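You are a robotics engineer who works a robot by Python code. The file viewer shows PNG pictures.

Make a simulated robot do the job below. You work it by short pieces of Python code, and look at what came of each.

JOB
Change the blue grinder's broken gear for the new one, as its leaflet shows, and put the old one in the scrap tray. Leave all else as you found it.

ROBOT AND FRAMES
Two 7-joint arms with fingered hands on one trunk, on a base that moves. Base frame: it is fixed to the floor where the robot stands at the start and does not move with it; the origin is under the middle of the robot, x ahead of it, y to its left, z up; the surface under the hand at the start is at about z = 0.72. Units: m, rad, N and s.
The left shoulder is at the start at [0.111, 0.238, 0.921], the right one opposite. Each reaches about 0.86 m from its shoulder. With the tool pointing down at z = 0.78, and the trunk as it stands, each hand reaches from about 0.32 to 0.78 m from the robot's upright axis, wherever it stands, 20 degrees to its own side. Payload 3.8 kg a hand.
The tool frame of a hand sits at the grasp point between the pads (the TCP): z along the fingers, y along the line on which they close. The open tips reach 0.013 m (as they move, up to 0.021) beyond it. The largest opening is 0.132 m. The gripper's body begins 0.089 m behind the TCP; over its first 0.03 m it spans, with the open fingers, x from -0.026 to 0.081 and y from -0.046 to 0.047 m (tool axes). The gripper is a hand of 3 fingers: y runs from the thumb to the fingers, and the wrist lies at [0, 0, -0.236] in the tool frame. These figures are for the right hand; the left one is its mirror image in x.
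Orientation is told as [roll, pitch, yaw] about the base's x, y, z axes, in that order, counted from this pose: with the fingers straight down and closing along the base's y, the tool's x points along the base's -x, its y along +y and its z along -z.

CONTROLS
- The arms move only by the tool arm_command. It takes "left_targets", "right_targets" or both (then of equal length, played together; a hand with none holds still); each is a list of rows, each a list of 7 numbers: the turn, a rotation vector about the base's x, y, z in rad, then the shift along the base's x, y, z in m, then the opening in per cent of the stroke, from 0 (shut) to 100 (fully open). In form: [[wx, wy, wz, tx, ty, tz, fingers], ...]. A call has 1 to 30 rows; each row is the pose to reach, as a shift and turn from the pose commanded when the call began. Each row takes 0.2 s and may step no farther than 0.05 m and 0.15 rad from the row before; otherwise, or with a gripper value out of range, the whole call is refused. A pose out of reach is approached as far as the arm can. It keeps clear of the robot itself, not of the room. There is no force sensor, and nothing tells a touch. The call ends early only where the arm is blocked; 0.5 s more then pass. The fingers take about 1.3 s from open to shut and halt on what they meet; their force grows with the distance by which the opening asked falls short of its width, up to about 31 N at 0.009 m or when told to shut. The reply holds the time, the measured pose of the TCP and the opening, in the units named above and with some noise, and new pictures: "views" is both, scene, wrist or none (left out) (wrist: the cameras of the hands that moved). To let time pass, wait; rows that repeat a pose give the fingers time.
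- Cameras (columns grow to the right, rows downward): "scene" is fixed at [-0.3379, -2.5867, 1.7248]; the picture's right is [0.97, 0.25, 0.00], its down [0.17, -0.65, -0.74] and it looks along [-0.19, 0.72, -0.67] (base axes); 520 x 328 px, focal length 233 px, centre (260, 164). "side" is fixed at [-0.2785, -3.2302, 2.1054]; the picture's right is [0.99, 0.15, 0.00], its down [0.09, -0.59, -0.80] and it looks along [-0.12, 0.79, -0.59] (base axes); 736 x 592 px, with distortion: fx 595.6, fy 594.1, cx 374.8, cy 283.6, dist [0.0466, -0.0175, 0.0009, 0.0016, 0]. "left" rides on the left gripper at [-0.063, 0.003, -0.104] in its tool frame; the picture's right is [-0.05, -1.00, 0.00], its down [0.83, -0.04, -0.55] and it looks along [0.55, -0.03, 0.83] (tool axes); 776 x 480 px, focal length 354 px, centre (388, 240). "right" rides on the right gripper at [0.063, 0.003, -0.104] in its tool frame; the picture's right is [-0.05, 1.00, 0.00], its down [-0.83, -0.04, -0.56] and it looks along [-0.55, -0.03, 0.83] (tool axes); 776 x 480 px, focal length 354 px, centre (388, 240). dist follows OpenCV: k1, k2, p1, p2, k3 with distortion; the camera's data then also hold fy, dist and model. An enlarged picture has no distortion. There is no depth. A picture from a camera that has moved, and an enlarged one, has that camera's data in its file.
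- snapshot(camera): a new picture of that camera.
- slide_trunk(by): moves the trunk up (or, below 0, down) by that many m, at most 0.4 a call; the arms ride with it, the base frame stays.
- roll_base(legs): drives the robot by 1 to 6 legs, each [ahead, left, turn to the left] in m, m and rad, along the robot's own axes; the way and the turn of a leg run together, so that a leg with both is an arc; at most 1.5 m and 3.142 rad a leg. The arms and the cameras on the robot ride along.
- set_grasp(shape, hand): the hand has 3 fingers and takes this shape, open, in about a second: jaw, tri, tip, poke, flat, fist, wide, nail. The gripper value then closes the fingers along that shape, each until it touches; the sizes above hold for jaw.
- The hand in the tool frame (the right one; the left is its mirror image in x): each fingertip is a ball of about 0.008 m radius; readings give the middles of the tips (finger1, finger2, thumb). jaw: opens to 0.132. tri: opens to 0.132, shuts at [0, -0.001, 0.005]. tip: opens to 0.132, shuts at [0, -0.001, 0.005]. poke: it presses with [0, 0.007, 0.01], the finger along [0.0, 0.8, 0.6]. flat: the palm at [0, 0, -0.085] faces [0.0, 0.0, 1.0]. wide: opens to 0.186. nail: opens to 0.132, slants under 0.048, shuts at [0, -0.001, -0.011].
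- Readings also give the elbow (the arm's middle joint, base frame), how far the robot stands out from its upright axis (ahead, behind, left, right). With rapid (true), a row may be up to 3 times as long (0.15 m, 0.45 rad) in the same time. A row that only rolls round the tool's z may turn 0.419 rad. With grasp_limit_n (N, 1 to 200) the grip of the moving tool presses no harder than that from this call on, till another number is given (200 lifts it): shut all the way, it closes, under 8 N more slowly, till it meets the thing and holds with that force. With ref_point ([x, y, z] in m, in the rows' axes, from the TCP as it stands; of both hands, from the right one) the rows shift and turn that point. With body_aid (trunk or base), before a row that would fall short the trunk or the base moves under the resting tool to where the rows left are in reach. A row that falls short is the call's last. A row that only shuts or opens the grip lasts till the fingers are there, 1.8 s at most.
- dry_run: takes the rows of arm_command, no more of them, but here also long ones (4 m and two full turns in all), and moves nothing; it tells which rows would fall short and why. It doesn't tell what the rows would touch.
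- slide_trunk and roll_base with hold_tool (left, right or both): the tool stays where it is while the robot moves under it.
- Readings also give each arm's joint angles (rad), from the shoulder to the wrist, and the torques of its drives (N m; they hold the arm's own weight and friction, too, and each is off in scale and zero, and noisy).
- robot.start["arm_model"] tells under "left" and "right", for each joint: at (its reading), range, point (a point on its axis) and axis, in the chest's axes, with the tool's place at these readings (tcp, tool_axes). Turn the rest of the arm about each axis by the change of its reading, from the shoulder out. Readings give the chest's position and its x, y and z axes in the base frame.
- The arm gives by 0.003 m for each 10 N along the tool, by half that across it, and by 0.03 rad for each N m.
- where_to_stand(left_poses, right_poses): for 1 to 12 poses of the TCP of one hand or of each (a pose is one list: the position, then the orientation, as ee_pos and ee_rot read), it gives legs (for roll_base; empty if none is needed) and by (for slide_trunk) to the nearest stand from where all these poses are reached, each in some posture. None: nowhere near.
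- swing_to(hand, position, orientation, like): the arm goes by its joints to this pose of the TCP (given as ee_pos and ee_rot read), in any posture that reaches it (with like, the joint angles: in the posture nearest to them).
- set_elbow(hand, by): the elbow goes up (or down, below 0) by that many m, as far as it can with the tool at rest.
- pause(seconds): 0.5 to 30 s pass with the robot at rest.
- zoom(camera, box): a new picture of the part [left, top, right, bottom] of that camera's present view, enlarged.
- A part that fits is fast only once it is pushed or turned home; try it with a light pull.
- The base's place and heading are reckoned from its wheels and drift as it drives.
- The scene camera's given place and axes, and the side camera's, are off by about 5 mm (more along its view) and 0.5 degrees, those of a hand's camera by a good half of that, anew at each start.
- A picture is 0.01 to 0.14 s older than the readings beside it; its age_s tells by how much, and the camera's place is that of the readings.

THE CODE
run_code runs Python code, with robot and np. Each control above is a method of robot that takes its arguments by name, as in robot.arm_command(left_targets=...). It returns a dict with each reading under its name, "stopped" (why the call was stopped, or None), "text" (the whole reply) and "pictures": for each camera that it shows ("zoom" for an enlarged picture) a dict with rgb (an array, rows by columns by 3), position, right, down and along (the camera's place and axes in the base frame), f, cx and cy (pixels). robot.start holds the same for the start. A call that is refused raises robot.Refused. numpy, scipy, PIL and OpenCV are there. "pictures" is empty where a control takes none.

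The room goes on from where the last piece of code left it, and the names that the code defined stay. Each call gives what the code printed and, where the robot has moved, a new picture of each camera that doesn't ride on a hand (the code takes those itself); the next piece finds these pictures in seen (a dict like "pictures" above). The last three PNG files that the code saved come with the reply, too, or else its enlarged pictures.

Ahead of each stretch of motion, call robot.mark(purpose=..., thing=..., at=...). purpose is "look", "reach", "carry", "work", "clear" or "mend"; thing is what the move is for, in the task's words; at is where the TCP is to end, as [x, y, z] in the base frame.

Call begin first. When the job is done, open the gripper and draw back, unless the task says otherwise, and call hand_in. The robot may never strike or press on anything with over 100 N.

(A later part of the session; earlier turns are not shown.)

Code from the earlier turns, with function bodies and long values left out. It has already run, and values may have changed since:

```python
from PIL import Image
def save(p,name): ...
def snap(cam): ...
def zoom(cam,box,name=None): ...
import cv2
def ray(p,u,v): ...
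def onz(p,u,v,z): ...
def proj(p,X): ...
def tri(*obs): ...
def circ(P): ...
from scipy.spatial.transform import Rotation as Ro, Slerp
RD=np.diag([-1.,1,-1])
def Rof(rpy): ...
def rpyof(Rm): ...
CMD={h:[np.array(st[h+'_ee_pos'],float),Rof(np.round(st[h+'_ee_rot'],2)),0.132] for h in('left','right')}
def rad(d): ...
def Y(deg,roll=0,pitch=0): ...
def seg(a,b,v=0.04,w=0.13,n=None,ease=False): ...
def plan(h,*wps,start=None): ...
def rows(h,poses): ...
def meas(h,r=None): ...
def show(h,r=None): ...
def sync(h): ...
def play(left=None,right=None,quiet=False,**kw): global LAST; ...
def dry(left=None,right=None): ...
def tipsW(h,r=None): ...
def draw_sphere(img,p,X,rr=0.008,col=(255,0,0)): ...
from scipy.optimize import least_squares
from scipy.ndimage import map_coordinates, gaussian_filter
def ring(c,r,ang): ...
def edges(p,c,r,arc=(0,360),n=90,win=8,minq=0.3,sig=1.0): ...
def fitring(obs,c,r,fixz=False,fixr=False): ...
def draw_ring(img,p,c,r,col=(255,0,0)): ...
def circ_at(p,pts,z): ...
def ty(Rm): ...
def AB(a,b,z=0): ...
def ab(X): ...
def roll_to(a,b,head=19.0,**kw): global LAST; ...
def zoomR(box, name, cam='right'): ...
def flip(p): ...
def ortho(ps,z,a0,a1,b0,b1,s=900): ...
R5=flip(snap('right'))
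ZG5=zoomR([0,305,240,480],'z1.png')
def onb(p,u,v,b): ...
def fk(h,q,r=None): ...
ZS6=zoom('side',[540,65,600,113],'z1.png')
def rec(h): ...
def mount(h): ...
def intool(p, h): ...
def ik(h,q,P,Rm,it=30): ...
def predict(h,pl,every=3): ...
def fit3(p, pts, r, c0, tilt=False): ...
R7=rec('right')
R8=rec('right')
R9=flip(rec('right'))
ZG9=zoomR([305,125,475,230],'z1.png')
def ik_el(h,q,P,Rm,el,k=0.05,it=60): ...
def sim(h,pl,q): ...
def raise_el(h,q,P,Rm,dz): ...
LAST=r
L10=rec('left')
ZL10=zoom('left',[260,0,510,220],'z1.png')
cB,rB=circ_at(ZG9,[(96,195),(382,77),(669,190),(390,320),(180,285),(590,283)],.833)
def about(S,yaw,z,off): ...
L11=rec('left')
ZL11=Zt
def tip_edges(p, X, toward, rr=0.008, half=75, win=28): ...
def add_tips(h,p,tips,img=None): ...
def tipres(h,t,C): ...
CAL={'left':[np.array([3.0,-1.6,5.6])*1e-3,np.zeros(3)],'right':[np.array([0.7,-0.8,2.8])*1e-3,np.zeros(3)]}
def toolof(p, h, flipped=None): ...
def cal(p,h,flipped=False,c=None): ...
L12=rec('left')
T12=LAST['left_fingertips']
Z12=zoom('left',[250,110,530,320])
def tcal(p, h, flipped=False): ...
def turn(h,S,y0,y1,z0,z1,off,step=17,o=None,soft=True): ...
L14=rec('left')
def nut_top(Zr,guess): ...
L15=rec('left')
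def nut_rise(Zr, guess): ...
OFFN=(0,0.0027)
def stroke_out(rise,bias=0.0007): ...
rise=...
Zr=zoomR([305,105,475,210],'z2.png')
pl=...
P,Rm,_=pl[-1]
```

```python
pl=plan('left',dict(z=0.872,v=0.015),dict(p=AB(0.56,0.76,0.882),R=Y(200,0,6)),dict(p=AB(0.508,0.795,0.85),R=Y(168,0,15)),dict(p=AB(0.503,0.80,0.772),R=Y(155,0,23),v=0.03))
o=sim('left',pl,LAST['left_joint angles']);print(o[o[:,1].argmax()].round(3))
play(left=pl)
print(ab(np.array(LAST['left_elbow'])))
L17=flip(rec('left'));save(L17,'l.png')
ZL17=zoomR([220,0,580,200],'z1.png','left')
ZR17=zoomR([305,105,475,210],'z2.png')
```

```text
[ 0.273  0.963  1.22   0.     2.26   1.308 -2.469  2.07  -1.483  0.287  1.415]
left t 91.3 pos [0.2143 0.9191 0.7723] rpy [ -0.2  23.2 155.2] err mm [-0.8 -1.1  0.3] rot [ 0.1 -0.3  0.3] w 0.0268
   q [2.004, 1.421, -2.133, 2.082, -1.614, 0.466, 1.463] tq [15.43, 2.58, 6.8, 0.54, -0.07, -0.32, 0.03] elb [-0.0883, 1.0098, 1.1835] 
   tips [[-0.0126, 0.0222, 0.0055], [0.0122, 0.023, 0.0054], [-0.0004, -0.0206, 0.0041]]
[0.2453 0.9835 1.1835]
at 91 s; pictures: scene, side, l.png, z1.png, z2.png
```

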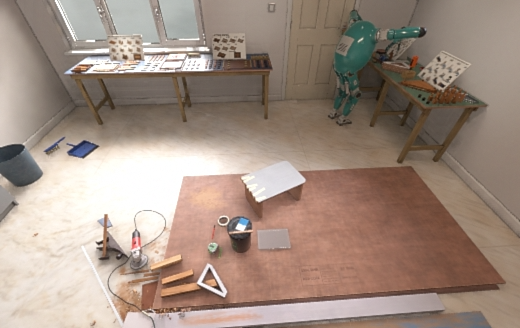

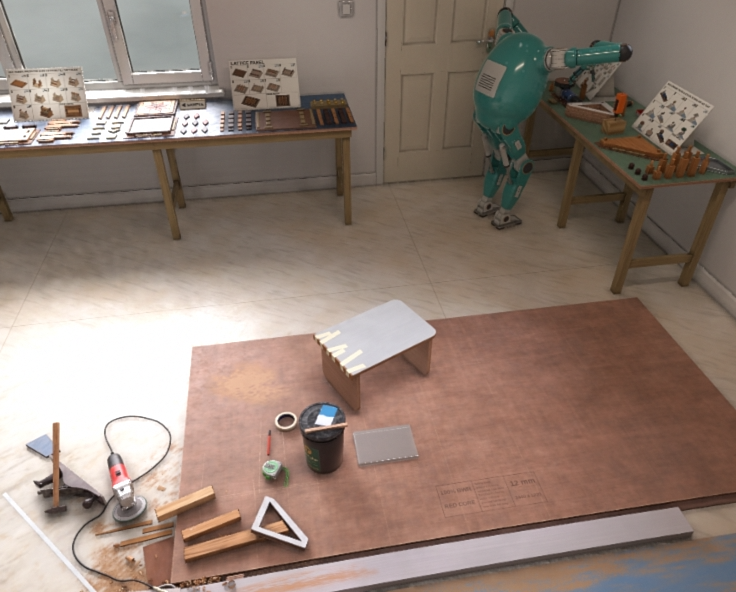

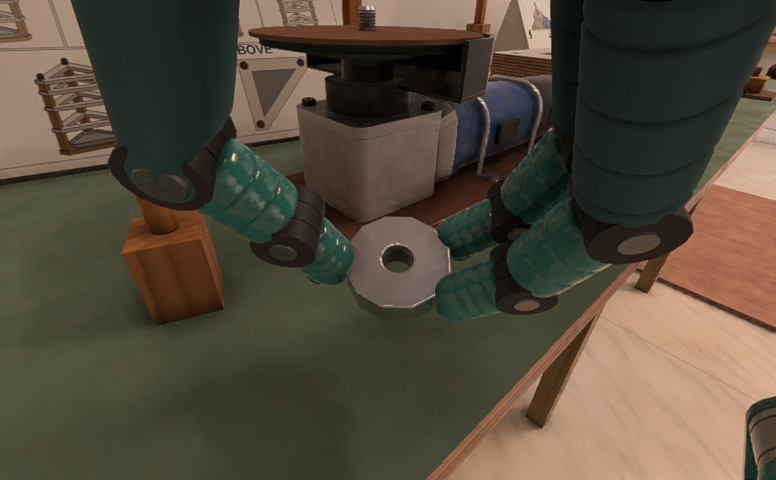

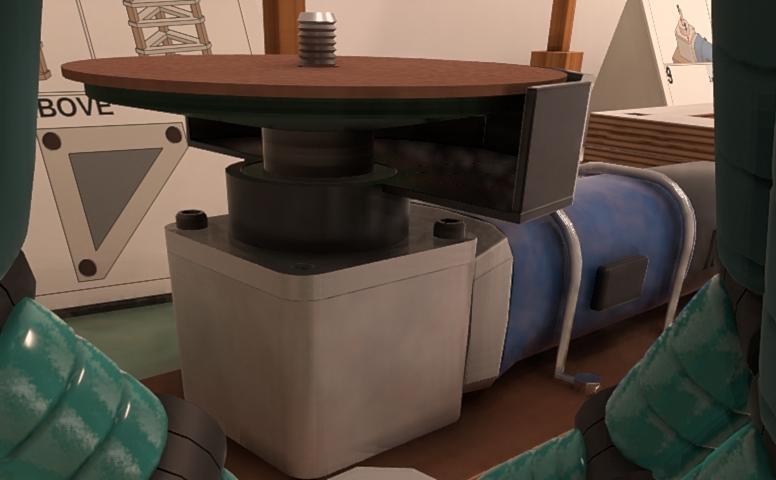

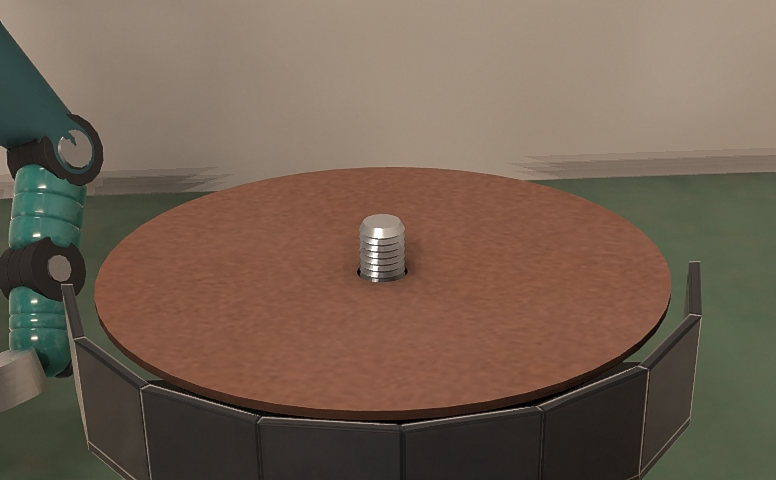

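```python
Za17=zoomR([240,5,380,90],'z1.png','left');Zb17=zoomR([360,5,500,125],'z2.png','left');Zc17=zoomR([290,55,450,155],'z3.png','left')
q=cal(ZL17,'left',True);S3=AB(0.6105,0.7228,0)
def side_meas(q,u,v):
    # silhouette point of a body of revolution about the spindle: its radius and height
    o,d=ray(q,u,v);t=((S3-o)[:2]@d[:2])/(d[:2]@d[:2]);P=o+t*d;return round(np.linalg.norm((P-S3)[:2]),4),round(P[2],4)
for n,(u,v) in dict(spt=(318,14),brownTop=(62,66),brownBot=(62,76),greenTop=(84,86),greenBot=(84,97),spL=(262,135),spR=(373,135),spLb=(264,168),colL=(226,168),colLb=(230,236),colR=(410,200),colRb=(409,236),spinL=(298,40),spinR=(337,40)).items(): print(n,side_meas(q,u,v))
```

```text
spt (np.float64(0.0009), np.float64(0.8425))
brownTop (np.float64(0.0632), np.float64(0.8313))
brownBot (np.float64(0.0636), np.float64(0.8293))
greenTop (np.float64(0.059), np.float64(0.8272))
greenBot (np.float64(0.0594), np.float64(0.8249))
spL (np.float64(0.0162), np.float64(0.8154))
spR (np.float64(0.0134), np.float64(0.8157))
spLb (np.float64(0.0161), np.float64(0.8074))
colL (np.float64(0.0263), np.float64(0.8076))
colLb (np.float64(0.0266), np.float64(0.79))
colR (np.float64(0.0241), np.float64(0.7998))
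colRb (np.float64(0.0243), np.float64(0.7902))
spinL (np.float64(0.006), np.float64(0.837))
spinR (np.float64(0.0038), np.float64(0.8371))
at 91 s; pictures: z1.png, z2.png, z3.png
```

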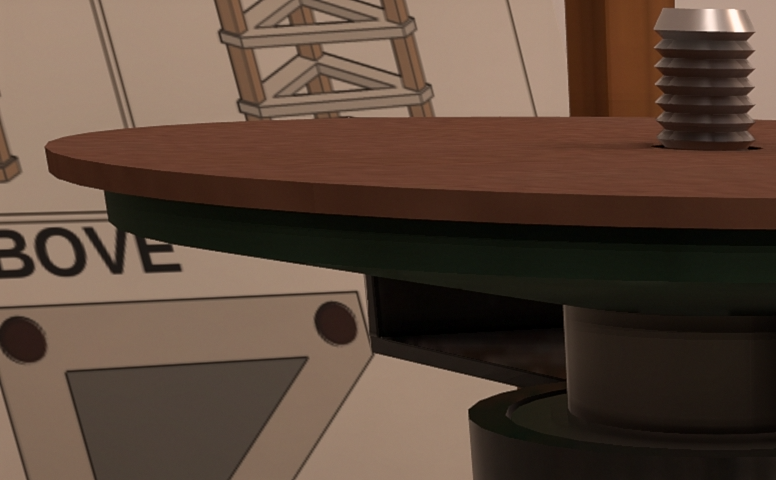

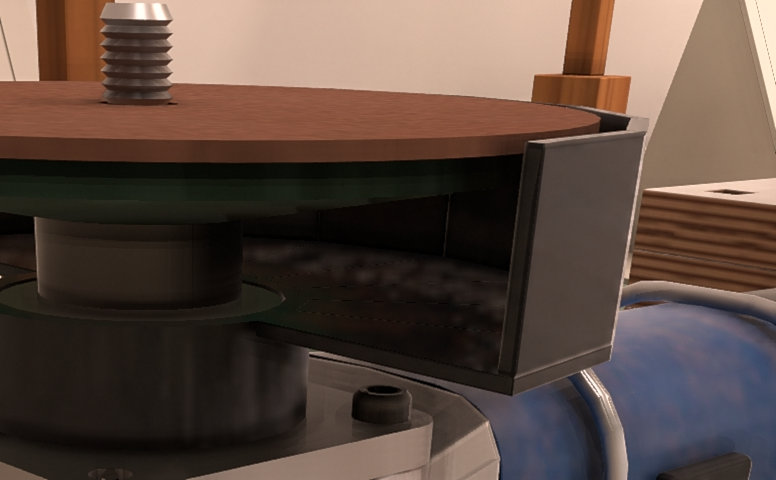

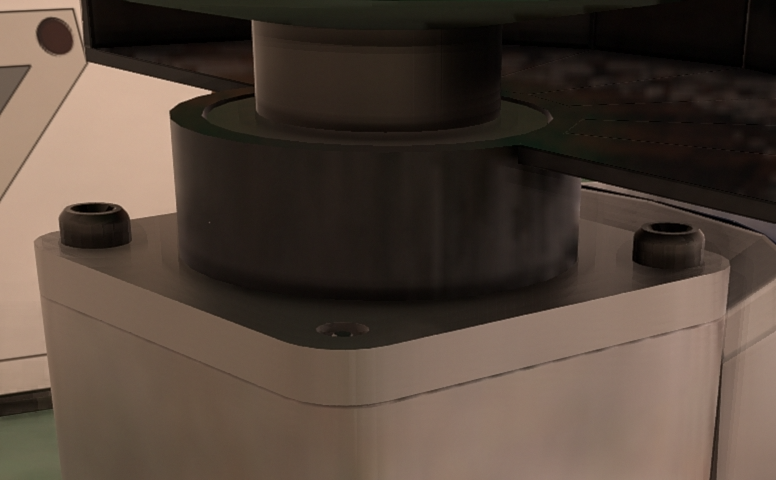

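```python
q=cal(L17,'left',True)
Image.fromarray(ortho([q],.72,0.44,0.68,0.68,0.98,s=2600)).save('z1.png')
print('peg base',[ab(onz(q,u,v,.72)) for u,v in[(157,325),(225,308)]])
print('board corner',ab(onz(ZS6,127,366,.72)),ab(onz(ZS6,125,345,.732)))
q9=cal(R9,'right',True);print([ab(onz(q9,u,v,.732)) for u,v in[(341,219),(436,218),(314,478),(509,478)]])
```

```text
peg base [array([0.5853, 0.8674, 0.72  ]), array([0.5766, 0.8401, 0.72  ])]
board corner [0.5709 0.7763 0.72  ] [0.5674 0.776  0.732 ]
[array([0.5514, 0.777 , 0.732 ]), array([0.6725, 0.7707, 0.732 ]), array([0.5529, 0.4844, 0.732 ]), array([0.6714, 0.4782, 0.732 ])]
at 91 s; pictures: z1.png
```

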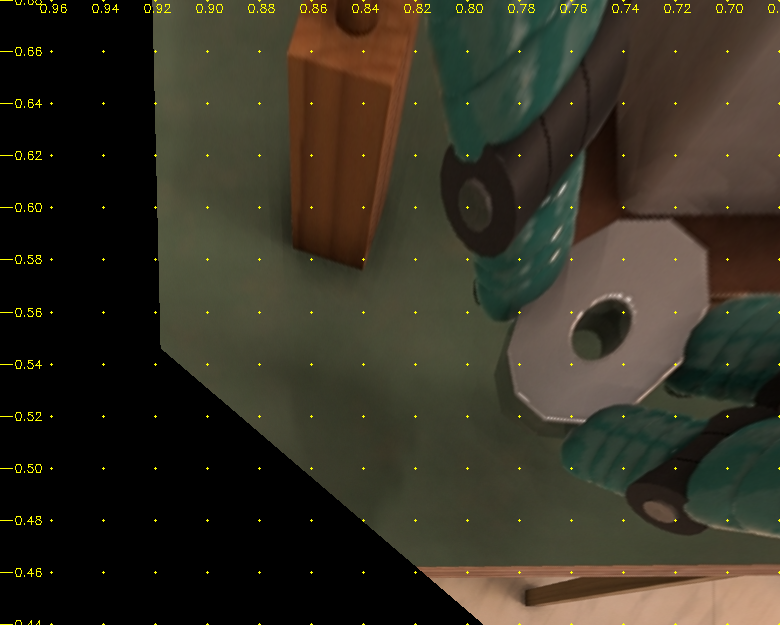

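```python
NUTP=AB(0.498,0.818,0)
pl=plan('left',dict(p=about(NUTP,155,0.752,OFFN),R=Y(155),v=0.02),dict(z=0.7328,v=0.01,ease=True))
play(left=pl);NUTPOSE=(CMD['left'][0].copy(),CMD['left'][1].copy())
robot.mark(purpose='clear',thing='nut',at=list(AB(0.50,0.81,0.80)))
play(left=plan('left',dict(o=0.052,n=1)),quiet=True)
L18=rec('left');ZL18=zoom('left',[250,110,530,320],'z1.png');T18=LAST['left_fingertips']
YD=104.2;DP=S3+AB(0.001,0.018,0)
robot.mark(purpose='reach',thing='brown disc',at=list(DP+[0,0,0.83]))
pl=plan('left',dict(z=0.80,v=0.035,o=0.06),dict(p=AB(0.52,0.80,0.865),R=Y(140),o=0.09),dict(p=DP+[0,0,0.872],R=Y(YD),o=0.132,v=0.035))
play(left=pl);print(ab(np.array(LAST['left_elbow'])))
L19=rec('left');save(L19,'l.png');T19=LAST['left_fingertips']
```

```text
left t 93.0 pos [0.206  0.9392 0.7348] rpy [  0.1  -0.1 154.8] err mm [0.3 1.2 2. ] rot [-0.   0.1 -0.2] w 0.0271
   q [2.056, 1.14, -2.176, 1.908, -1.55, 0.796, 1.564] tq [16.08, 1.87, 5.41, 0.03, -0.01, -0.04, 0.05] elb [-0.0012, 0.9984, 1.1788] 
   tips [[-0.0126, 0.0222, 0.0055], [0.0122, 0.023, 0.0054], [-0.0004, -0.0206, 0.0041]]
left t 97.2 pos [0.337  0.8998 0.8708] rpy [  0.2  -0.1 104.6] err mm [-0.   0.3 -1.2] rot [0.  0.2 0.4] w 0.132
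   q [2.213, 0.935, -1.899, 1.623, -1.22, 1.155, 0.581] tq [21.75, 2.99, 7.4, -0.99, -0.12, -0.04, 0.04] elb [0.0688, 0.9613, 1.2195] 
   tips [[-0.0119, 0.0738, 0.0057], [0.0122, 0.0736, 0.0062], [0.0004, -0.0745, 0.0049]]
[0.378  0.8865 1.2195]
at 97 s; pictures: scene, side, z1.png, l.png
```

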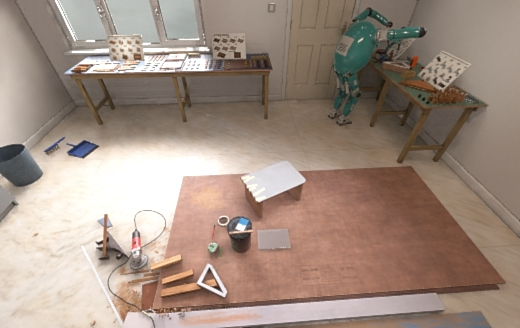

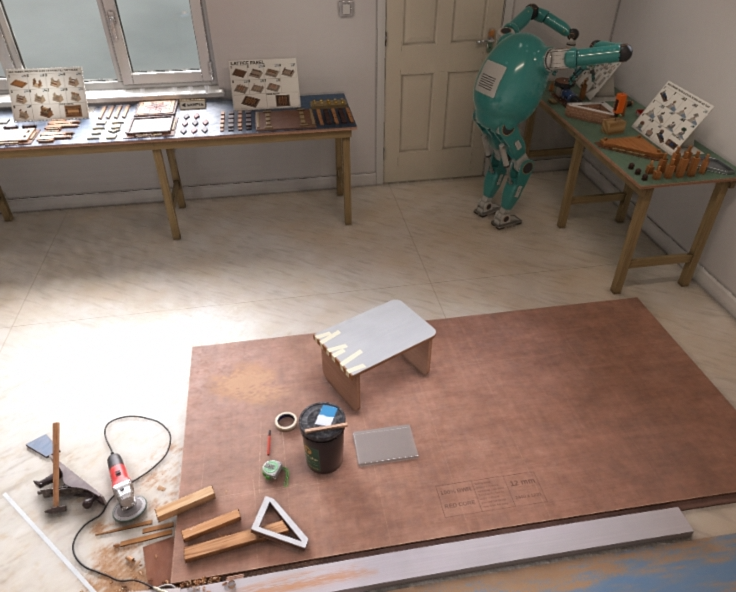

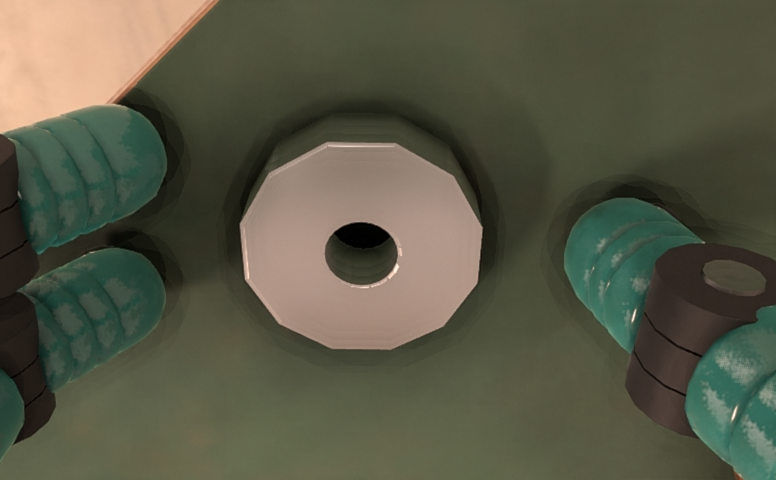

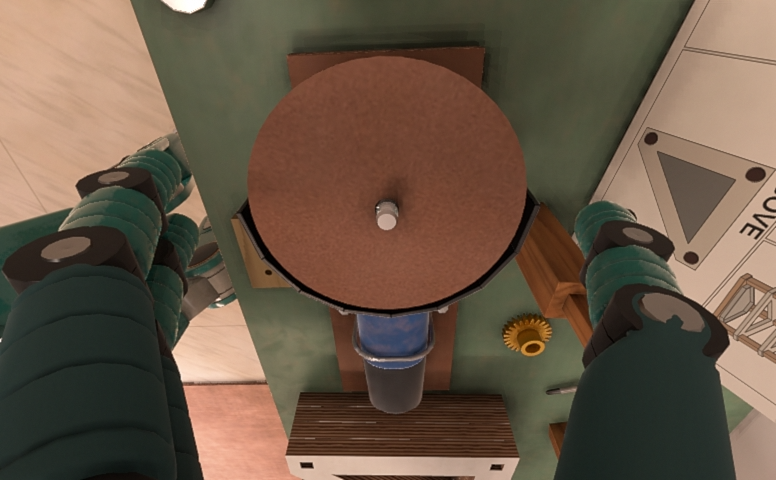

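```python
def unflip(p): return flip(p)
VIEWS=[('left',L10),('left',L11),('left',L12),('left',L14),('left',L15),('left',unflip(L17)),('left',L18),('left',L19),('right',unflip(R5)),('right',R7),('right',R8),('right',unflip(R9))]
sift=cv2.SIFT_create(contrastThreshold=0.012)
def feats(p):
    g=cv2.cvtColor(p['rgb'],cv2.COLOR_RGB2GRAY);g2=cv2.resize(g,None,fx=2,fy=2,interpolation=cv2.INTER_CUBIC)
    a=gaussian_filter(p['rgb'].astype(float),(2,2,0));teal=((a[...,2]-a[...,0])>12)&(a[...,1]>a[...,2]-12)
    m=(cv2.dilate(teal.astype(np.uint8),np.ones((15,15),np.uint8))==0).astype(np.uint8)
    k,d=sift.detectAndCompute(g2,cv2.resize(m,None,fx=2,fy=2));return (np.array([x.pt for x in k])+.25)/2,d
def match(V,F,i,j,tol=0.012):
    (hi,pi),(hj,pj)=V[i],V[j];a,b=cal(pi,hi),cal(pj,hj);out=[]
    if np.linalg.norm(a['position']-b['position'])<0.02: return out
    for m,n in cv2.BFMatcher().knnMatch(F[i][1],F[j][1],k=2):
        if m.distance>0.75*n.distance: continue
        u,v=F[i][0][m.queryIdx],F[j][0][m.trainIdx];X,e=tri((a,*u),(b,*v));da,db=X-a['position'],X-b['position'];D=np.linalg.norm(da)
        ang=np.arccos(da@db/D/np.linalg.norm(db))
        if da@a['along']>0.05 and db@b['along']>0.05 and e[0]<tol*D and D<0.7 and X[2]>0.70 and ab(X)[0]>0.45 and ang>0.08: out.append((i,j,u,v,X))
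    return out
FE=[feats(p) for h,p in VIEWS];MT=[]
for i in range(len(VIEWS)):
    for j in range(i):
        m=match(VIEWS,FE,i,j);MT+=m
        if len(m)>2: print(i,j,len(m),end='; ')
print(len(MT))
```

```text
1 0 44; 2 0 35; 2 1 52; 3 0 3; 3 1 8; 3 2 5; 4 0 83; 4 1 101; 4 2 12; 4 3 6; 5 0 17; 5 1 7; 5 2 4; 5 4 17; 7 0 7; 7 1 16; 7 2 20; 7 3 37; 7 4 13; 7 5 16; 8 0 23; 8 1 5; 8 2 6; 8 4 13; 8 5 5; 9 1 3; 9 2 4; 9 7 11; 10 2 7; 10 7 3; 10 9 34; 11 0 9; 11 1 4; 11 2 7; 11 3 3; 11 4 5; 11 5 4; 11 7 7; 11 8 10; 11 9 5; 11 10 10; 690
at 97 s; pictures: none, as the robot has not moved
```

```python
add_tips('left',ZL18,T18);add_tips('left',Z12,T12);add_tips('left',L19,T19)
def nray(p,uv): 
    uv=np.atleast_2d(uv);return np.c_[(uv[:,0]-p['cx'])/p['f'],(uv[:,1]-p['cy'])/p['f'],np.ones(len(uv))]
def BA(V,MT,extra=None,nextra=0,x0e=None):
    base=[]
    for h,p in V:
        P,Rm=toolof(p,h)
        if 'tool' in p: P=(P+p['tool'][0])/2;Rm=Ro.from_matrix([Rm,p['tool'][1]]).mean().as_matrix()
        base.append((P,Rm))
    I=np.array([m[0] for m in MT]);J=np.array([m[1] for m in MT])
    Ui=np.vstack([nray(V[m[0]][1],m[2]) for m in MT]);Uj=np.vstack([nray(V[m[1]][1],m[3]) for m in MT])
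    Di=np.array([np.linalg.norm(m[4]-V[m[0]][1]['position']) for m in MT]);Dj=np.array([np.linalg.norm(m[4]-V[m[1]][1]['position']) for m in MT])
    M={h:mount(h) for h in CMD};n=len(V)
    def poses(x):
        cm={h:(M[h][0]+x[6*k:6*k+3],Ro.from_rotvec(x[6*k+3:6*k+6]).as_matrix()@M[h][1]) for k,h in enumerate(('left','right'))}
        O=[];C=[]
        for k,(h,p) in enumerate(V):
            d=x[12+6*k:18+6*k];Rm=Ro.from_rotvec(d[3:]).as_matrix()@base[k][1];O.append(base[k][0]+d[:3]+Rm@cm[h][0]);C.append(Rm@cm[h][1])
        return cm,np.array(O),np.array(C)
    def f(x):
        cm,O,C=poses(x);a=np.einsum('nij,nj->ni',C[I],Ui);b=np.einsum('nij,nj->ni',C[J],Uj);c=np.cross(a,b);c/=np.linalg.norm(c,axis=1)[:,None]
        e=((O[I]-O[J])*c).sum(1)/np.hypot(Di,Dj)*354/0.5;e=np.sign(e)*np.sqrt(np.log1p(e**2))
        res=[e,x[:12]/np.tile([.003]*3+[.005]*3,2),x[12:12+6*n]/np.tile([.0004]*3+[.0015]*3,n)]
        for h in CMD:
            for r in tipres(h,*cm[h]):
                r=r/0.5;res.append(np.sign(r)*np.sqrt(np.log1p(r**2))*np.sqrt(2/len(r)))
        if extra: res.append(extra(x[12+6*n:],O,C))
        return np.concatenate(res)
    x0=np.r_[CAL['left'][0],CAL['left'][1],CAL['right'][0],CAL['right'][1],np.zeros(6*n),x0e if nextra else []]
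    s=least_squares(f,x0,x_scale=1e-3);cov=np.linalg.inv(s.jac.T@s.jac)
    print('mount',(s.x[:12]*1e3).round(2),'\n sd',(np.sqrt(np.diag(cov))[:12]*1e3).round(2),'med',np.median(abs(s.fun[:len(MT)])))
    return s.x,poses(s.x)
DE=[]
for k,(h,p) in enumerate(VIEWS):
    if k in(0,1,2,3,4,7):
        q=cal(p,h);ee=edges(q,np.r_[S3[:2],.8285],.0625,n=120,win=4);x,e=fit3(q,ee,.0625,np.r_[S3[:2],.8285])
        ok=[abs(np.linalg.norm((onz(q,u,v,x[2])-x)[:2])-.0625)<0.0003 for u,v in ee];DE.append((k,nray(p,ee[ok])))
ee=edges(ZG9,cB,rB,arc=(20,200),n=60,win=4);DE.append((11,nray(ZG9,ee)*[-1,-1,1]))
SPO=[(0,nray(ZL10,(372,258))),(1,nray(ZL11,(375,215))),(2,nray(Z12,(362,247))*1),(5,nray(ZL17,(317,13.5))*[-1,-1,1]),(7,nray(L19,(387,221.5))),(11,nray(ZG9,(381,131))*[-1,-1,1]),(8,nray(ZG5,(155,174))*[-1,-1,1])]
SPO.pop(2)
def extra(x,O,C):
    res=[]
    for k,D in DE:
        d=D@C[k].T;P=O[k]+d*((x[2]-O[k][2])/d[:,2])[:,None];r=(np.linalg.norm(P[:,:2]-x[:2],axis=1)-x[3])/0.00025
        res.append(np.sign(r)*np.sqrt(np.log1p(r**2))*np.sqrt(12/len(r)))
    for k,D in SPO:
        d=(D@C[k].T)[0];d/=np.linalg.norm(d);res.append(np.cross(d,np.r_[x[:2],x[4]]-O[k])/0.0003)
    return np.concatenate(res)
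xs,(cm,O_,C_)=BA(VIEWS,MT,extra,5,np.r_[S3[:2],.8285,.0625,.84])
print(ab(xs[-5:-2]),xs[-2:]);print((xs[12:-5].reshape(-1,6)*1e3).round(1))
```

```text
mount [ 3.66 -1.45  5.24 -2.96 -7.    1.31  1.77 -0.52  1.18  0.49 -1.46  0.21] 
 sd [0.24 0.19 0.34 0.71 1.19 1.54 0.41 0.38 0.46 1.37 1.55 1.64] med 0.45024465665216296
[0.6108 0.7225 0.8285] [0.0626 0.8399]
[[-0.4  0.4 -0.4 -0.1  0.1  1.6]
 [-0.  -0.5  0.2  0.3 -1.5  2.1]
 [ 0.7  0.1  0.4  0.6 -1.2  0.1]
 [ 0.1 -0.1  0.  -0.7 -0.3  0. ]
 [-0.1  0.2 -0.2  2.   1.4 -4.4]
 [-0.2 -0.1 -0.7  0.   2.   0.5]
 [ 0.  -0.1 -0.2  0.1 -0.   0. ]
 [ 0.2 -0.1  0.8  1.3  0.6 -0.3]
 [ 0.   0.2  0.1  0.   0.3  0.5]
 [-0.5 -0.1 -0.2 -0.4 -1.  -0.7]
 [ 0.2  0.1  0.3  0.8  0.5  0.5]
 [-0.  -0.  -0.1 -0.2  0.1 -0.4]]
at 97 s; pictures: none, as the robot has not moved
```

```python
_M={h:mount(h) for h in CMD}
def mount(h): return _M[h]
CAL={'left':[xs[0:3].copy(),xs[3:6].copy()],'right':[xs[6:9].copy(),xs[9:12].copy()]}
S3=AB(0.6108,0.7225,0)
Zl=zoom('left',[215,170,315,240]);Zr=zoom('left',[480,160,580,230]);Image.fromarray(np.hstack([Zl['rgb'],Zr['rgb']])).save('z3.png')
q=cal(L19,'left');g=cal(ZG9,'right',True)
print([ (ab(tri((q,u,v),(g,uu,vv))[0]-S3)*1e3).round(1) for u,v,uu,vv in[(233,218,68,193),(541,204,693,172)]])
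DP=S3+AB(0.001,0.018,0)
play(left=plan('left',dict(p=DP+[0,0,0.8303],v=0.012,ease=True)))
L20=rec('left');save(L20,'l.png');ZR20=zoomR([290,95,490,220],'z2.png')
```

```text
[array([-69.2,  -1.1, 830.6]), array([ 69.3,   1.1, 828.8])]
left t 98.7 pos [0.3378 0.8985 0.8312] rpy [  0.1  -0.1 104. ] err mm [ 0.4 -0.8  0.9] rot [ 0.1  0.1 -0.2] w 0.132
   q [2.14, 0.892, -1.929, 1.6, -1.265, 1.08, 0.585] tq [21.48, 3.01, 7.55, -1.17, -0.14, -0.02, -0.02] elb [0.0786, 0.9639, 1.2] 
   tips [[-0.0119, 0.0738, 0.0057], [0.0122, 0.0736, 0.0062], [0.0004, -0.0745, 0.0049]]
at 99 s; pictures: scene, side, z3.png, l.png, z2.png
```

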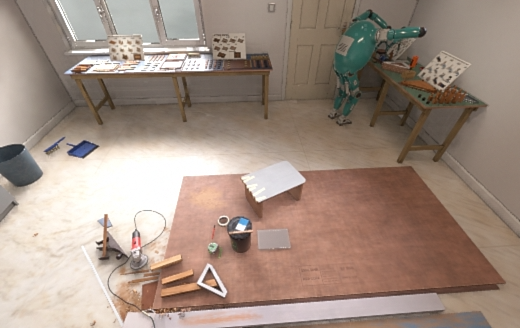

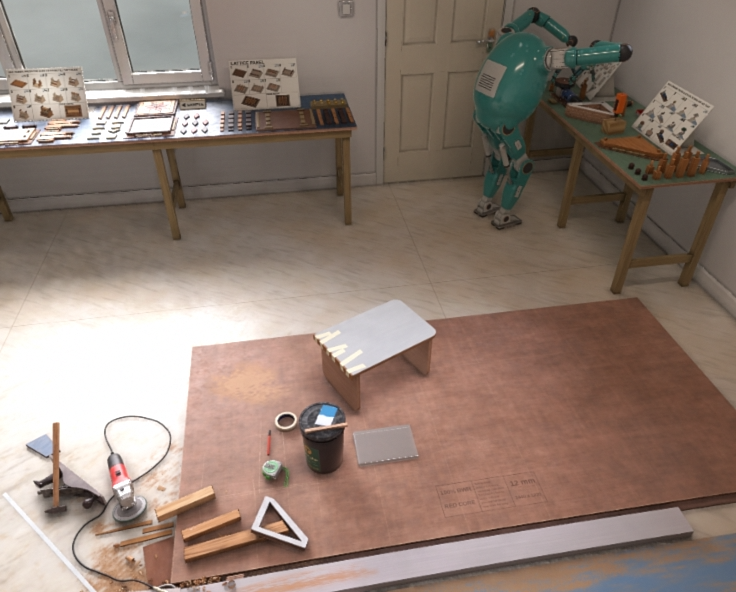

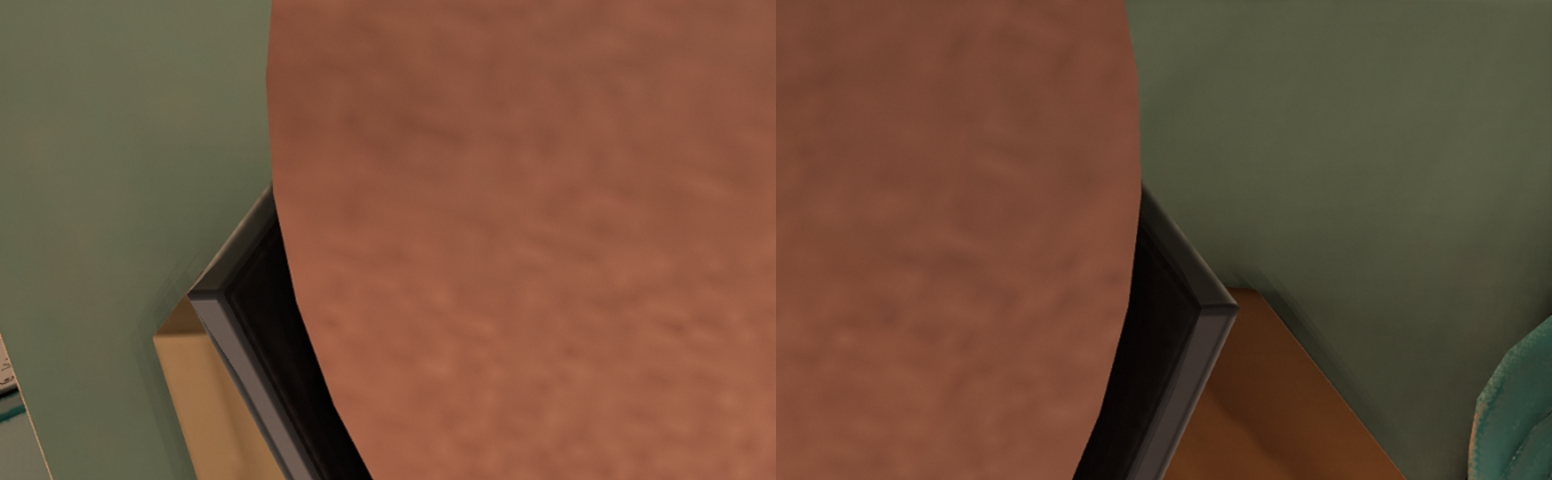

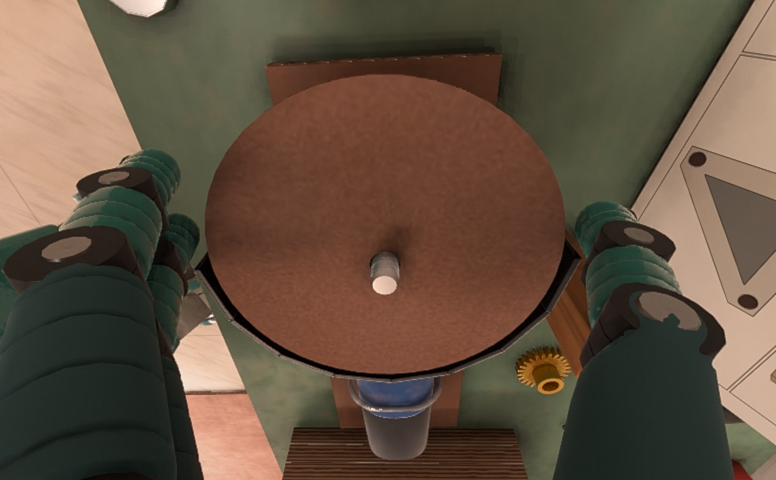

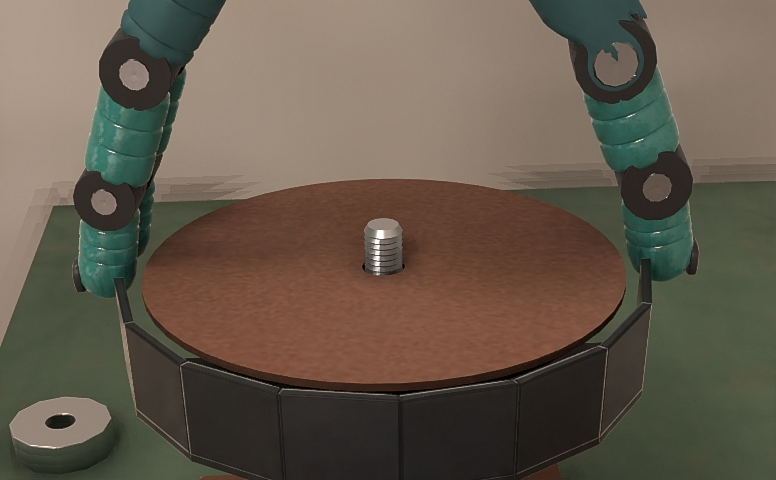

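```python
play(left=plan('left',dict(o=0.10,n=1)),grasp_limit_n=6)
L21=rec('left');save(L21,'l.png');ZR21=zoomR([290,95,490,220],'z2.png')
```

```text
left t 99.8 pos [0.338  0.899  0.8314] rpy [  0.   -0.1 104. ] err mm [ 0.6 -0.3  1.1] rot [ 0.1  0.  -0.2] w 0.1152
   q [2.14, 0.894, -1.929, 1.6, -1.267, 1.08, 0.586] tq [21.14, 2.8, 7.67, -0.83, 0.15, -0.09, -0.01] elb [0.0772, 0.9619, 1.2034] 
   tips [[-0.0123, 0.0611, 0.0059], [0.0123, 0.0666, 0.0045], [0.0001, -0.0666, 0.0048]]
at 100 s; pictures: scene, side, l.png, z2.png
```

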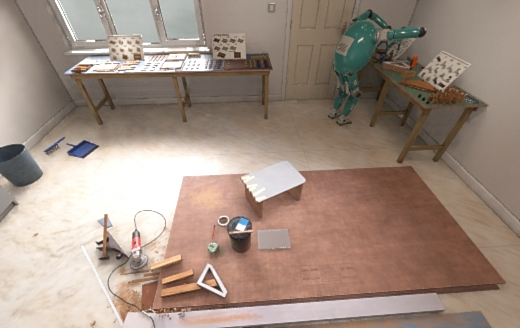

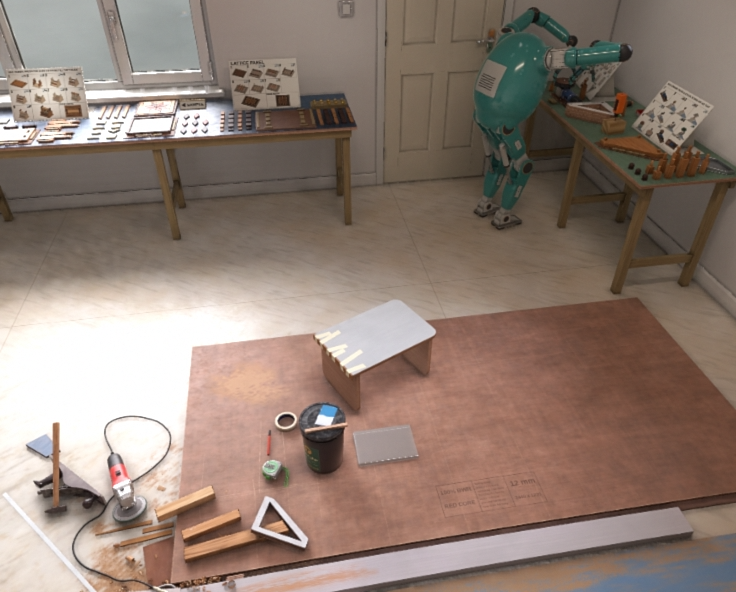

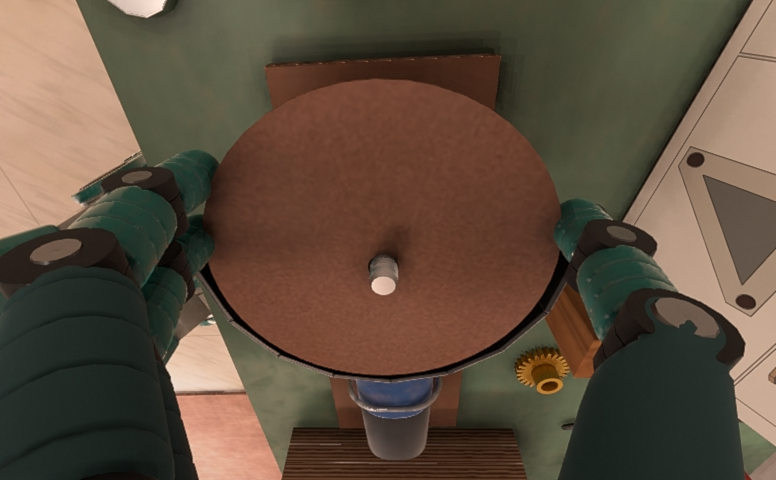

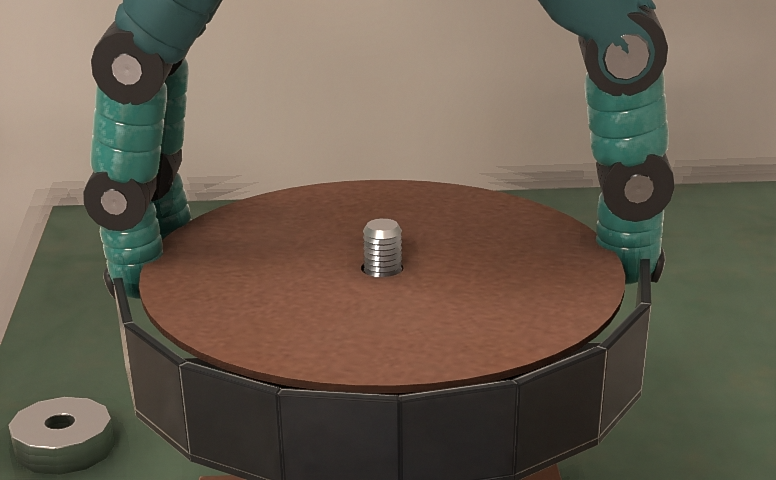

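```python
def disc_in_hand(h,p,r,c0,tilt=True,win=6):
    q=tcal(p,h);ee=edges(q,c0,r,n=180,win=win);x,e=fit3(q,ee,r,c0,tilt);ee=edges(q,x[:3],r,n=180,win=3) if abs(x[3:]).sum()<.02 else ee;x,e=fit3(q,ee,r,x[:3],tilt);return x,e
c0=RD@(Y(YD).T@(S3+[0,0,.8285]-CMD['left'][0]));print(c0,disc_in_hand('left',L21,.0626,c0))
robot.mark(purpose='carry',thing='brown disc',at=list(AB(0.48,0.818,0.737)))
play(left=plan('left',dict(d=[0,0,0.02],n=5,ease=True)))
L22=rec('left');save(L22,'l.png');ZR22=zoomR([290,80,490,205],'z2.png')
print(disc_in_hand('left',L22,.0626,c0))
```

```text
[-0.018  -0.0005 -0.0018] (array([-0.0195, -0.0004, -0.0016, -0.0002, -0.0099]), np.float64(0.07232763280458354))
left t 101.3 pos [0.3374 0.8999 0.8499] rpy [  0.1  -0.1 104. ] err mm [ 0.   0.6 -0.4] rot [ 0.1  0.1 -0.2] w 0.1106
   q [2.169, 0.913, -1.913, 1.611, -1.246, 1.115, 0.579] tq [21.72, 3.1, 7.79, -1.35, -0.03, 0.04, -0.05] elb [0.0701, 0.9599, 1.207] 
   tips [[-0.012, 0.0578, 0.007], [0.0121, 0.0638, 0.0054], [0.0007, -0.0639, 0.0044]]
(array([-0.0188, -0.0006, -0.004 ,  0.0198,  0.0049]), np.float64(1.1555784001572382))
at 101 s; pictures: scene, side, l.png, z2.png
```

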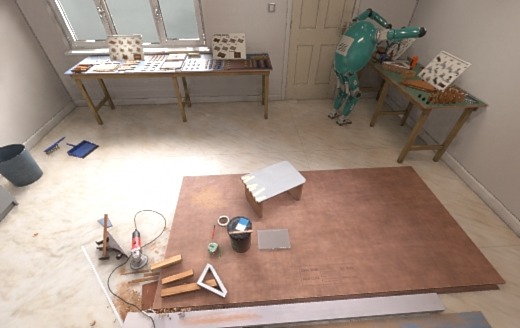

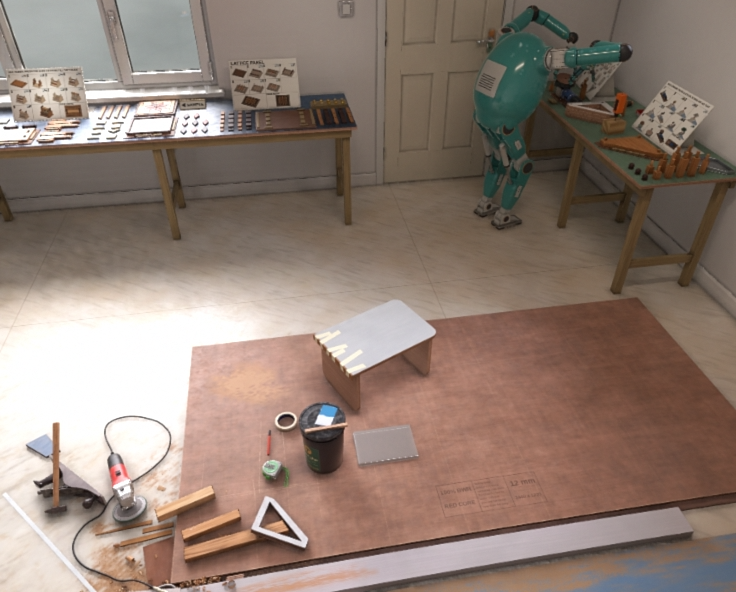

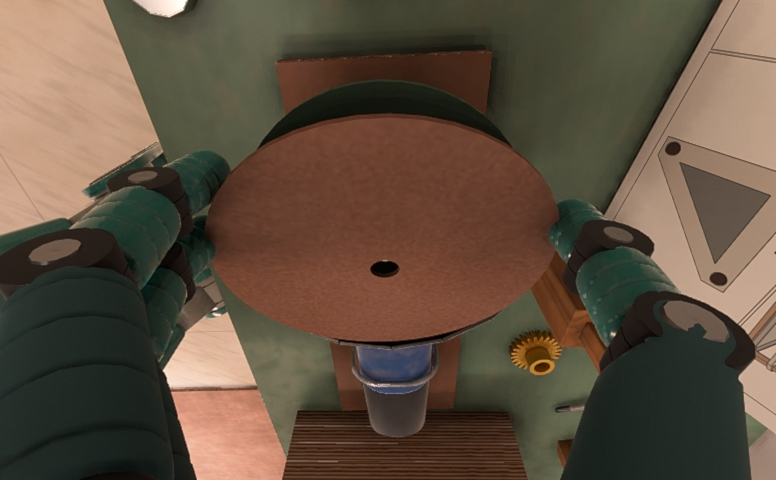

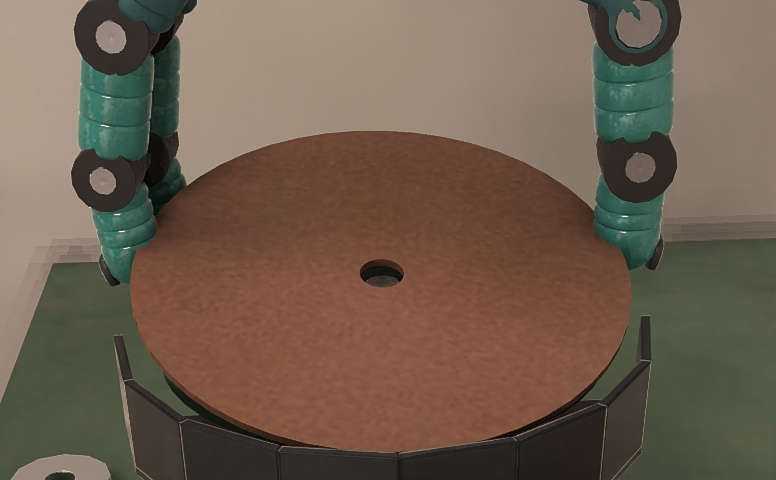

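```python
def fitdisc(obs,r,x0):
    def f(x):
        n=np.array([x[3],x[4],1.]);n/=np.linalg.norm(n);res=[]
        for p,pts in obs:
            for u,v in pts:
                o,d=ray(p,u,v);P=o+d*((x[:3]-o)@n)/(d@n);res.append((np.linalg.norm(P-x[:3])-r)*1e3)
        return res
    s=least_squares(f,x0,loss='cauchy',f_scale=.3,x_scale=[1e-3]*3+[.02]*2);return s.x,np.round(s.fun,2)
ql=cal(L22,'left');qr=cal(ZR22,'right',True)
x,e=fitdisc([(ql,[(385,117),(300,131),(240,165),(208,225),(240,290),(310,330),(385,342),(470,322),(535,275),(557,215),(520,160),(460,127)]),(qr,[(381,131),(260,151),(175,205),(132,290),(180,385),(280,433),(390,446),(500,426),(600,362),(632,295),(590,205),(500,150)])],.0626,np.r_[S3[:2],.845,0,0])
print(ab(x[:3]-S3),'normal a,b',ab(np.r_[x[3:],0]),np.rad2deg(np.arctan(np.hypot(*x[3:]))),e)
print('hole',ab(tri((ql,385,268.5),(qr,382,273))[0]-S3))
print('tips',[ab(t-S3) for t in tipsW('left')])
```

```text
[-0.0009 -0.0047  0.8448] normal a,b [-0.0001 -0.2673  0.    ] 14.964263648167638 [-0.07 -0.38 -0.54 -0.81 -3.25 -3.79 -2.45 -6.09 -3.93 -0.07 -0.08  0.4   0.15  0.   -1.59 -0.76  0.09 -0.12  0.01 -0.23 -0.51  0.   -1.06 -0.13]
hole [-0.0003 -0.0045  0.844 ]
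tips [array([-0.0554,  0.0355,  0.843 ]), array([-0.0634,  0.012 ,  0.8446]), array([0.0648, 0.0123, 0.8454])]
at 101 s; pictures: none, as the robot has not moved
```

```python
robot.mark(purpose='mend',thing='brown disc (tilted in the grip)',at=list(CMD['left'][0]+AB(0,0.0045,0.004)))
play(left=plan('left',dict(d=AB(0,0.0045,0.004),n=3,ease=True)))
L23=rec('left');save(L23,'l.png');ZR23=zoomR([290,80,490,205],'z2.png')
def ring3(x,r,ang):
    n=np.array([x[3],x[4],1.]);n/=np.linalg.norm(n);u=np.cross([0,1,0],n);u/=np.linalg.norm(u);v=np.cross(n,u)
    return x[:3]+r*(np.cos(ang)[:,None]*u+np.sin(ang)[:,None]*v)
def brown_pts(p,green=False):
    a=gaussian_filter(p['rgb'].astype(float),(.8,.8,0));m=((a[...,0]>a[...,1]*1.22)&(a[...,0]>60)).astype(np.uint8)
    return m
Image.fromarray(cv2.addWeighted(L22['rgb'],.5,L23['rgb'],.5,0)).save('z1.png')
```

```text
left t 102.3 pos [0.3365 0.9039 0.8545] rpy [  0.1  -0.1 104. ] err mm [0.6 0.3 0.2] rot [ 0.   0.1 -0.2] w 0.1094
   q [2.173, 0.923, -1.909, 1.607, -1.241, 1.124, 0.565] tq [21.83, 3.09, 7.93, -1.33, 0.04, 0.1, -0.07] elb [0.0696, 0.9617, 1.2087] 
   tips [[-0.0118, 0.0572, 0.0072], [0.0121, 0.0638, 0.0054], [0.0007, -0.0639, 0.0044]]
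at 102 s; pictures: scene, side, l.png, z2.png, z1.png
```

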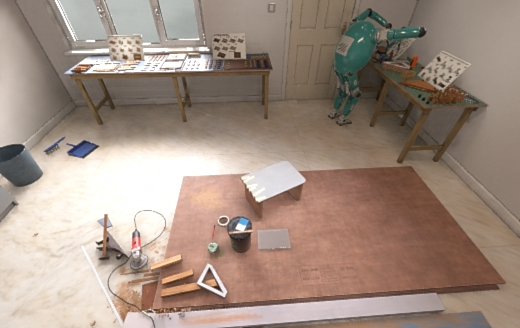

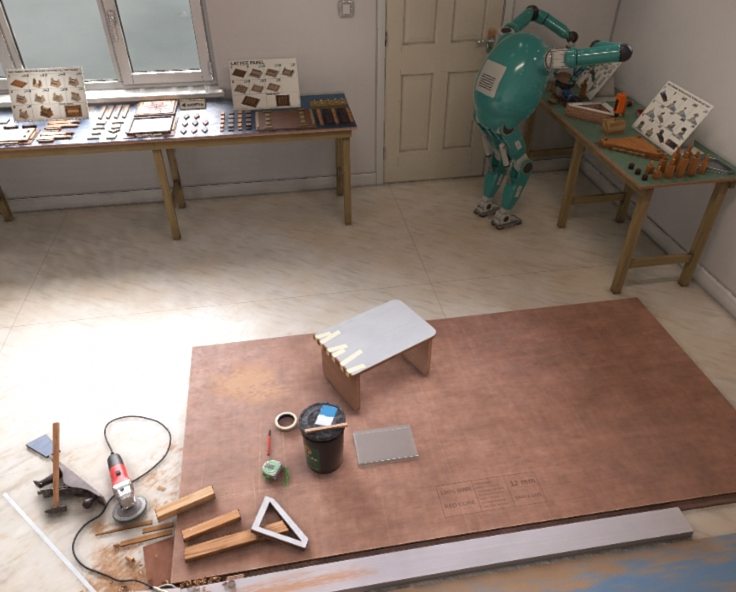

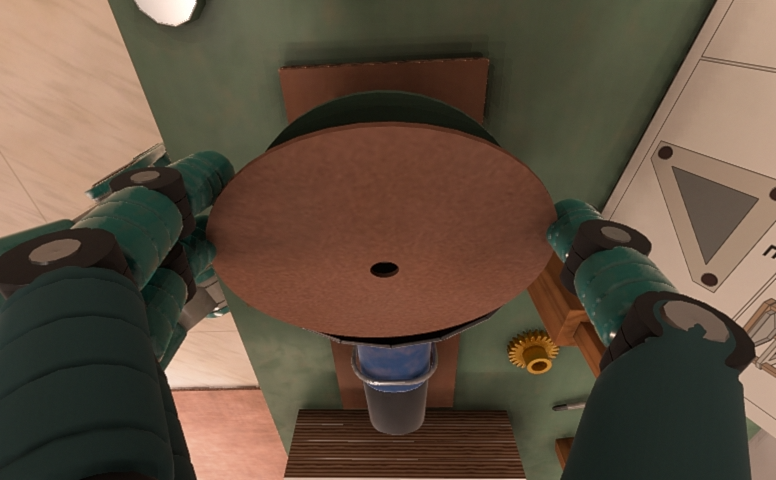

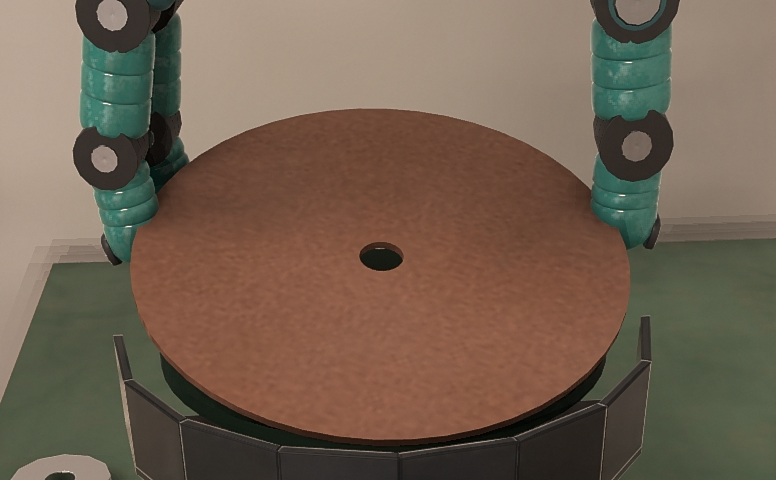

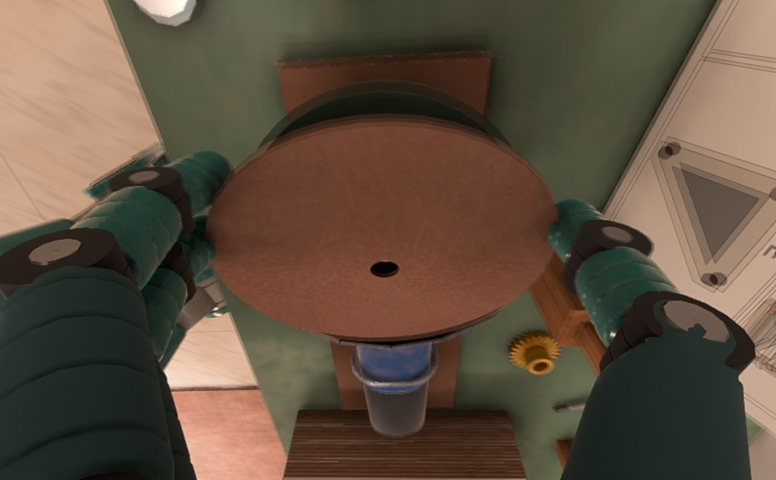

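```python
def edges3(p,x,r,arc=(0,360),n=90,win=5):
    ang=rad(np.linspace(arc[0],arc[1],n,endpoint=False));uv=proj(p,ring3(x,r,ang));t=proj(p,ring3(x,r,ang+1e-3))-uv;t/=np.linalg.norm(t,axis=1)[:,None];N=np.c_[t[:,1],-t[:,0]]
    g=gaussian_filter(p['rgb'].astype(float),(1,1,0));s=np.arange(-win,win+.01,0.25);out=[];H,W=g.shape[:2]
    for a,nn in zip(uv,N):
        P=a+s[:,None]*nn
        if P.min()<1 or P[:,0].max()>W-2 or P[:,1].max()>H-2: continue
        v=np.stack([map_coordinates(g[...,k],[P[:,1]-.5,P[:,0]-.5],order=1) for k in range(3)],1);d=np.linalg.norm(v[4:]-v[:-4],axis=1);i=np.argmax(d)
        if 0<i<len(d)-1: out.append(P[i+2])
    return np.array(out)
def drawr3(p,x,r,col=(0,255,0),img=None):
    img=p['rgb'].copy() if img is None else img;cv2.polylines(img,[np.round((proj(p,ring3(x,r,np.linspace(0,6.29,90)))-.5)*8).astype(np.int32)],True,col,1,cv2.LINE_AA,3);return img
qr=cal(ZR23,'right',True);ql=cal(L23,'left')
x,e=fitdisc([(qr,[(378,108),(260,129),(180,178),(133,270),(180,368),(280,422),(390,437),(500,417),(595,348),(630,275),(580,180),(500,131)]),(ql,[(240,288),(310,326),(385,337),(470,319),(535,272)])],.0626,x)
print(ab(x[:3]-S3),np.rad2deg(np.arctan(np.hypot(*x[3:]))),e,'hole',ab(tri((ql,384.5,269.5),(qr,381,256.5))[0]-S3))
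db=-0.0048-ab(x[:3]-S3)[1];dz=0.8425-x[2];print(db,dz)
play(left=plan('left',dict(d=AB(0,db,dz*0.5),n=2),dict(d=[0,0,dz*0.5],n=2)),quiet=True)
ZR24=zoomR([290,80,490,205],'z1.png')
```

```text
[-0.0004 -0.0004  0.847 ] 17.344957264043682 [ 1.25  0.58 -0.54 -0.41 -0.21  0.04  0.23 -0.09 -1.82 -0.24 -1.06 -0.07 -2.   -0.02  2.83  0.08 -1.32] hole [ 0.0001 -0.0024  0.8476]
-0.004429366411073379 -0.0045127935964628385
at 104 s; pictures: scene, side, z1.png
```

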